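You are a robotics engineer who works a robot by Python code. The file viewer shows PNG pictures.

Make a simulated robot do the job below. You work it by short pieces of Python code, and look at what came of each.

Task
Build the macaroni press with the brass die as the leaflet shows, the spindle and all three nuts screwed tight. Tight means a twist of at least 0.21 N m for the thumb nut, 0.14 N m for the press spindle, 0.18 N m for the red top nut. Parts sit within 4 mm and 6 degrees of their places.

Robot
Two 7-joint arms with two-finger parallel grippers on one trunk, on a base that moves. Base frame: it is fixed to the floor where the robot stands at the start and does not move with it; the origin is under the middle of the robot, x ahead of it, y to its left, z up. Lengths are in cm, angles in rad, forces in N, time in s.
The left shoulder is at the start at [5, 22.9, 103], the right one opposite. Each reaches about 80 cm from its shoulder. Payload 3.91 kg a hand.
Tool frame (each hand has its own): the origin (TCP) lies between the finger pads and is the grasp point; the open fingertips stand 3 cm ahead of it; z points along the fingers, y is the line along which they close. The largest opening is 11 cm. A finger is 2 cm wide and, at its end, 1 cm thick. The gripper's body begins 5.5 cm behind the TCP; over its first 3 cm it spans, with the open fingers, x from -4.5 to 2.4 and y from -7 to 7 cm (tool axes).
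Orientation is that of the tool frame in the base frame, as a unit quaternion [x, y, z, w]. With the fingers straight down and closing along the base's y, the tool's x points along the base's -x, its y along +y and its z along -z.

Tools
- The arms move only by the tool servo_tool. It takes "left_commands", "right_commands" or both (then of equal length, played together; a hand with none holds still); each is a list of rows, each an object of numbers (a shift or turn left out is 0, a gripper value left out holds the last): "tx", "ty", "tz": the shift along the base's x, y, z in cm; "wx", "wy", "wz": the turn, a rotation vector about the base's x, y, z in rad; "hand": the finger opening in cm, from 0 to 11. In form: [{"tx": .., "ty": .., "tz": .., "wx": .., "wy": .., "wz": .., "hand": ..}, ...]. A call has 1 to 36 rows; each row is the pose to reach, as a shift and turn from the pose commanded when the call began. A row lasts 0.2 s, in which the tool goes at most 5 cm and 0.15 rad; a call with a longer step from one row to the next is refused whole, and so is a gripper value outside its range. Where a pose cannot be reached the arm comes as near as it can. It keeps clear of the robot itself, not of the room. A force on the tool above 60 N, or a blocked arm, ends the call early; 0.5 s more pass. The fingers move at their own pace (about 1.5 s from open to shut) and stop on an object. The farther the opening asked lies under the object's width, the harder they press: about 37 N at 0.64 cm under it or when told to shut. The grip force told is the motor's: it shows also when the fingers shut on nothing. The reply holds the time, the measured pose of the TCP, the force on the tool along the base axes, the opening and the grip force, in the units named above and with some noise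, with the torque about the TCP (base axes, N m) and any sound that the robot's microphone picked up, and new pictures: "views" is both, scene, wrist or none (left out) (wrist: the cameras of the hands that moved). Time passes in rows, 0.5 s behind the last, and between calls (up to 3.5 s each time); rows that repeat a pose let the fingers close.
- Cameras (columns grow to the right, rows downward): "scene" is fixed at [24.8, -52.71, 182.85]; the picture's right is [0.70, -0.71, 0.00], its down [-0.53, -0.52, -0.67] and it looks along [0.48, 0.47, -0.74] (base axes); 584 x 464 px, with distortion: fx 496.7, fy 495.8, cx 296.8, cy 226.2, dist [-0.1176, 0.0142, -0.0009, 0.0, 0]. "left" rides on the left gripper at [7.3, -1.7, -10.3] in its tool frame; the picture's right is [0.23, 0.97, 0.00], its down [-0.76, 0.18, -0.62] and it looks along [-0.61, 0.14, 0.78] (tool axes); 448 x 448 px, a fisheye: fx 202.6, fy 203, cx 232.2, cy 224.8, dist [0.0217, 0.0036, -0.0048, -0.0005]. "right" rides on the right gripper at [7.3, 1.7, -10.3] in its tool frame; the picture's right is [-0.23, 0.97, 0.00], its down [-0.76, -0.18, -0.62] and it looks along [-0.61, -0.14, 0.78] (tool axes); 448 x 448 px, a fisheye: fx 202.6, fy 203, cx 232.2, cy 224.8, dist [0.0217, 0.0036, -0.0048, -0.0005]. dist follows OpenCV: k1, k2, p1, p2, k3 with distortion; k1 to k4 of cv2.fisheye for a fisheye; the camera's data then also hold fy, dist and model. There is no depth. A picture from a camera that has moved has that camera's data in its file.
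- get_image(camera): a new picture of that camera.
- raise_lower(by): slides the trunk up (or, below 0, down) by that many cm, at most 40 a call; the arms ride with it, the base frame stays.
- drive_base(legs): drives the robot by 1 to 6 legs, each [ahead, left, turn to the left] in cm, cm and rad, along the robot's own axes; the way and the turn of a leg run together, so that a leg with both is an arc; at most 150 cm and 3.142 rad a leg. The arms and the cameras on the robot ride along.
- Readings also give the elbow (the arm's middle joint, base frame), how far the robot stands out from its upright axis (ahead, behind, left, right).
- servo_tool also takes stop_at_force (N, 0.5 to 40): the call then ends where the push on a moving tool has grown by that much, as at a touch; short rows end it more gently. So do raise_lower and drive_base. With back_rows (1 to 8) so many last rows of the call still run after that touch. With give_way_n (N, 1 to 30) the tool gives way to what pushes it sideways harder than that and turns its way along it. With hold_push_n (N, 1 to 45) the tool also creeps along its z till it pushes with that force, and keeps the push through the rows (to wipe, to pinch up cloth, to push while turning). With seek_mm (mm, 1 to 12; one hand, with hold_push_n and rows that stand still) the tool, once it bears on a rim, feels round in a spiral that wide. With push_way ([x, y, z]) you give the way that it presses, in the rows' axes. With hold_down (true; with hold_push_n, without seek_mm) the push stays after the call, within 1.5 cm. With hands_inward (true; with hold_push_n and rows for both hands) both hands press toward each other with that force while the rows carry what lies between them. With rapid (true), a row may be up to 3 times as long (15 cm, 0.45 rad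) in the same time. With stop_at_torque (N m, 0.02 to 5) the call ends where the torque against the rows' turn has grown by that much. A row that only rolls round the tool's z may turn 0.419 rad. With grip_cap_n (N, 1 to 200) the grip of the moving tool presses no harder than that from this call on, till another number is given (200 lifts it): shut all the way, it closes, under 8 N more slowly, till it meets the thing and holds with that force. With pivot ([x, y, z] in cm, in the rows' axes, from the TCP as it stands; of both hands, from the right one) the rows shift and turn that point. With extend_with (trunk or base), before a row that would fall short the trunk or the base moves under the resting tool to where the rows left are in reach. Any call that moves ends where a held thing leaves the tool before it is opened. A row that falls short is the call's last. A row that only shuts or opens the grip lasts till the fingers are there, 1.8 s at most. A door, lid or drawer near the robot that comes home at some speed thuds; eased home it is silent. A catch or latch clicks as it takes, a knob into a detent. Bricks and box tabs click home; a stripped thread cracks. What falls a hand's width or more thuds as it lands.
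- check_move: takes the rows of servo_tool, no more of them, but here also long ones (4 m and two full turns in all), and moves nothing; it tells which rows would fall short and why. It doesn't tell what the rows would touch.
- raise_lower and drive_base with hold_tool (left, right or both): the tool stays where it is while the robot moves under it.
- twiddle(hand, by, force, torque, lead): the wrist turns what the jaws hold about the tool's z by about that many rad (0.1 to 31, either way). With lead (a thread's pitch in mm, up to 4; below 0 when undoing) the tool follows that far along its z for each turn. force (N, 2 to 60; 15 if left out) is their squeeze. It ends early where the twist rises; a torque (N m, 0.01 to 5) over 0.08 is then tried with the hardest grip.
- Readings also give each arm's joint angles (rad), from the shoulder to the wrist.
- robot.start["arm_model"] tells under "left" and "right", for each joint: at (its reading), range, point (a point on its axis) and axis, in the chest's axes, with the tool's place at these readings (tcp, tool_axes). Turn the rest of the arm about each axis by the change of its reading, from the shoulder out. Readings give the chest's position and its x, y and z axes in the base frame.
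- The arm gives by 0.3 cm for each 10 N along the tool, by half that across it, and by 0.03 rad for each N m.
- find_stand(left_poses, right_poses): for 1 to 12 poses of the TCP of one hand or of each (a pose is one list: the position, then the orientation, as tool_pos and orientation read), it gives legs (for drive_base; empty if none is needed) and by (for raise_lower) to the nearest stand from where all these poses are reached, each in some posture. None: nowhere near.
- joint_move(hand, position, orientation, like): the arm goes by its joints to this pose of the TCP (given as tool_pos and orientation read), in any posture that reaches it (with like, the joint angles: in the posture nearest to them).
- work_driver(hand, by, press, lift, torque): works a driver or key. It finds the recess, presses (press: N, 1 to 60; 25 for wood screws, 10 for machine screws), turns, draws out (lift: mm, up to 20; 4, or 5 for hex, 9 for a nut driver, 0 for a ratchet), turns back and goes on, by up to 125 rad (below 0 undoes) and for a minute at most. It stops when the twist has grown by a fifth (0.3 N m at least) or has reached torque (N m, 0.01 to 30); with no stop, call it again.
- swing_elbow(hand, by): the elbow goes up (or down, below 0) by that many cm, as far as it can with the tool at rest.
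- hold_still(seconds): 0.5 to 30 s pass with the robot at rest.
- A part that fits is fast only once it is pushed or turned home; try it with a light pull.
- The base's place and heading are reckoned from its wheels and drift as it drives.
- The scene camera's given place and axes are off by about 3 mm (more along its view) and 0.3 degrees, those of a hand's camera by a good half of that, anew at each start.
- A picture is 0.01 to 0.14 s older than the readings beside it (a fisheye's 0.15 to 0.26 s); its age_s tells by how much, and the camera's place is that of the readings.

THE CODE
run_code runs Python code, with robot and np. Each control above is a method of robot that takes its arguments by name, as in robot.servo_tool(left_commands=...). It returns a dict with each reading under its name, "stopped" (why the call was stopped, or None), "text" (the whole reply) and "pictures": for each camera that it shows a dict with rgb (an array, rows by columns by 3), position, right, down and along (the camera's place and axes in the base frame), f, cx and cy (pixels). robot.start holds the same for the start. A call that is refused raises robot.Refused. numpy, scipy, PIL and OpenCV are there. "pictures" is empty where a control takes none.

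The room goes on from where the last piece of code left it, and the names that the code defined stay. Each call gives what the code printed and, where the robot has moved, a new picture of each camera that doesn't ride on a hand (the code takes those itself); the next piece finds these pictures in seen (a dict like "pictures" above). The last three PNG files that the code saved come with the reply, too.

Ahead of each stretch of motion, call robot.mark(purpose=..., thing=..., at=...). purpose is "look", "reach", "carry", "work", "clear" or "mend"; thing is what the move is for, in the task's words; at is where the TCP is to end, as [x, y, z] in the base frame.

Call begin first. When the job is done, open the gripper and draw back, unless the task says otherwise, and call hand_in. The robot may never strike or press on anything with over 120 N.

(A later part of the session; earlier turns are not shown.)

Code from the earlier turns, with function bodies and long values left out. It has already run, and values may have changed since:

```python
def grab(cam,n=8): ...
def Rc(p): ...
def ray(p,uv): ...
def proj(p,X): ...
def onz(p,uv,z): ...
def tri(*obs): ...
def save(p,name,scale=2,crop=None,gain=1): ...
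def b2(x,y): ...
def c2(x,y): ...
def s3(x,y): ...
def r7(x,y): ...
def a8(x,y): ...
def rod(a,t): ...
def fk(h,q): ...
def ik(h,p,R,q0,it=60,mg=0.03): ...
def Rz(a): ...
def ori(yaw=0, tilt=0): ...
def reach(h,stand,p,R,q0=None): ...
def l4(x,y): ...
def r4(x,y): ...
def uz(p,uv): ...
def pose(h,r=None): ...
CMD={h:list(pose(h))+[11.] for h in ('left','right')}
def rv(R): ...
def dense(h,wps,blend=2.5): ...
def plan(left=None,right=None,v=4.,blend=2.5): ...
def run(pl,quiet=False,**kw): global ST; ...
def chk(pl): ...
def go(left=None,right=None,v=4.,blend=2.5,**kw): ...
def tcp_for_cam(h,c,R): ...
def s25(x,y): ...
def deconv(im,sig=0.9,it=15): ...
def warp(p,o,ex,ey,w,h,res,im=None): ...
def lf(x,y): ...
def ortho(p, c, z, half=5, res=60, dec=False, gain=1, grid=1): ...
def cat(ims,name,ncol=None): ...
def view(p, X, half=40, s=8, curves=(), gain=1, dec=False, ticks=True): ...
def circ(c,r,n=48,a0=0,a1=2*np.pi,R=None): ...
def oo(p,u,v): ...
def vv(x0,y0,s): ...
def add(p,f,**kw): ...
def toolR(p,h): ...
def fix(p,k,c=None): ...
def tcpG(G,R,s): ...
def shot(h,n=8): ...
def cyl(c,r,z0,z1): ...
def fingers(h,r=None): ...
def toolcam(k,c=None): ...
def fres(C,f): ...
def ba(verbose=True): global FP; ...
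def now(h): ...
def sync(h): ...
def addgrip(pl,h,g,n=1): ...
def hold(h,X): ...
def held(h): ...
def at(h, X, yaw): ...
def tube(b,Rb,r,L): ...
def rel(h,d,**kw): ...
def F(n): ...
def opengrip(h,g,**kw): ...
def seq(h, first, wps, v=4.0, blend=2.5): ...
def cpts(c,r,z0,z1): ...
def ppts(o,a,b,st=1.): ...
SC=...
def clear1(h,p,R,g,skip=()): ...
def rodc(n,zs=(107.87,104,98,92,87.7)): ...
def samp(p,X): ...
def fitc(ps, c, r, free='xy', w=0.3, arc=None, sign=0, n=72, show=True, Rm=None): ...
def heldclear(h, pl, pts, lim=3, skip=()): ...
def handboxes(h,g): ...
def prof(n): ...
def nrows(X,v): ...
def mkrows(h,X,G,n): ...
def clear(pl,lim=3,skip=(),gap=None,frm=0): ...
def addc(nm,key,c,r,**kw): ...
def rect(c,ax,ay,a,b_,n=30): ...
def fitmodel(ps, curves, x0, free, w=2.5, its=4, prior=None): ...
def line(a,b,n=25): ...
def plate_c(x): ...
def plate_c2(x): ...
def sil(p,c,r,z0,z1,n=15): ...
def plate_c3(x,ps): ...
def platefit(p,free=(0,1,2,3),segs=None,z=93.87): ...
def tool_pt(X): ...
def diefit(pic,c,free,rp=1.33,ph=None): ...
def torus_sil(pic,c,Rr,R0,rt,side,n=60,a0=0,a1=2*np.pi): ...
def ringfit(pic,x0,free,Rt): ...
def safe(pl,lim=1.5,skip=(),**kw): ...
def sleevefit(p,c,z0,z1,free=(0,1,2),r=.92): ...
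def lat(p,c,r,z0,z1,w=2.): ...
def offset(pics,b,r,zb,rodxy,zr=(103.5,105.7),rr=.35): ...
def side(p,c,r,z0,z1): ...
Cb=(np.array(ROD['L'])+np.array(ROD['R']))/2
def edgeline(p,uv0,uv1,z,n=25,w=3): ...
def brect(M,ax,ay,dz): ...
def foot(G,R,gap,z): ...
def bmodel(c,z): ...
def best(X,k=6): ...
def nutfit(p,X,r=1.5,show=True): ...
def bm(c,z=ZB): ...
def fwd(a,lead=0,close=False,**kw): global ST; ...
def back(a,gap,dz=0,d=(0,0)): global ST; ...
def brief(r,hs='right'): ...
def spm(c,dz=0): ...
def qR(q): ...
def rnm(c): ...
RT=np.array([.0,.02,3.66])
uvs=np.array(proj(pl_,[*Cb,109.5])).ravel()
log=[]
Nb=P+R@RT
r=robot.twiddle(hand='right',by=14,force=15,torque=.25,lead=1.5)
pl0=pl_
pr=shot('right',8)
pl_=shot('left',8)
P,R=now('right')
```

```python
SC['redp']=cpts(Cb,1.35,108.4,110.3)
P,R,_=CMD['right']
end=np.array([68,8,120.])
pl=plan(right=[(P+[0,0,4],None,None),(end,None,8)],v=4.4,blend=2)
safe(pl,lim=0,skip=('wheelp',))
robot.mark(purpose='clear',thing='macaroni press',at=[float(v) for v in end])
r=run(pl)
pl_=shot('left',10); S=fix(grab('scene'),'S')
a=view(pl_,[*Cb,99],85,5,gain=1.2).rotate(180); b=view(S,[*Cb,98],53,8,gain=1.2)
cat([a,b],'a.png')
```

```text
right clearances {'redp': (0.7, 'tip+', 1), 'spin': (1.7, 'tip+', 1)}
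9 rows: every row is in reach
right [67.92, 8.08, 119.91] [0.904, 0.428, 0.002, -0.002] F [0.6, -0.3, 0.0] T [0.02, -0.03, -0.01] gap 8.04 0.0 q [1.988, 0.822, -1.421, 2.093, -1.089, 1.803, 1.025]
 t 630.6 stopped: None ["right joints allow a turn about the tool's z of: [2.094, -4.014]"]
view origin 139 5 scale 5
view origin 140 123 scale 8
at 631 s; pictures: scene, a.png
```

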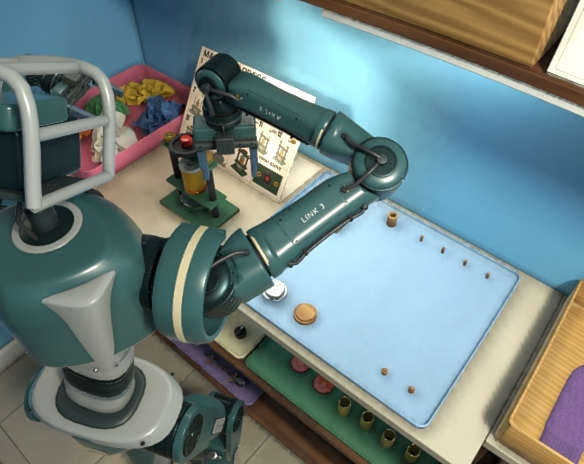

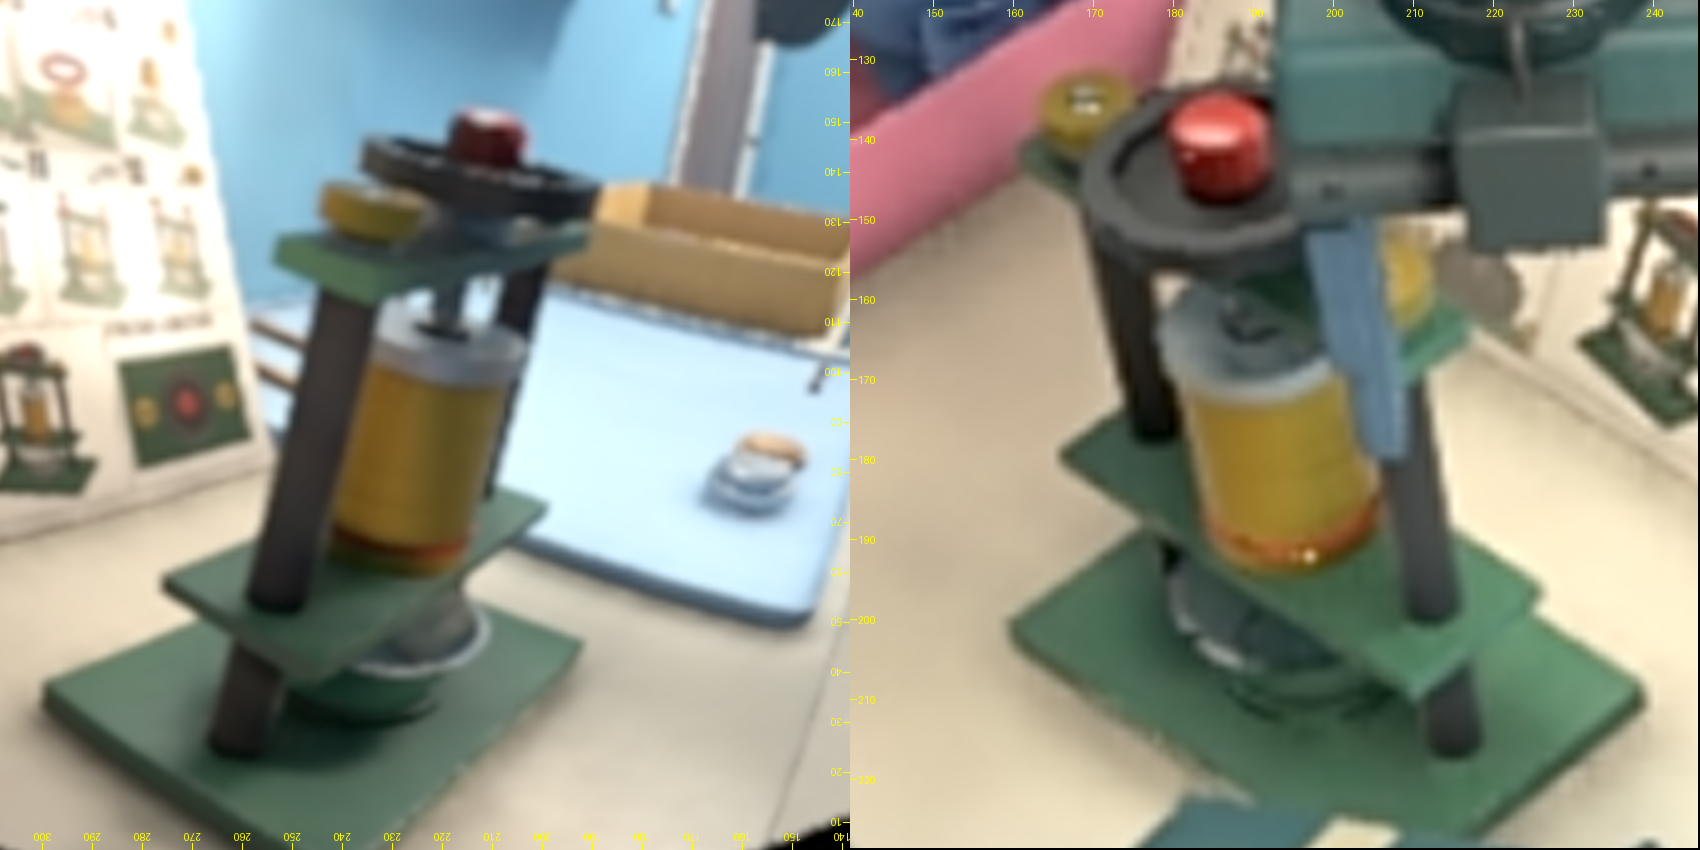

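Request:
hand_in()

```text
Handed in.
```

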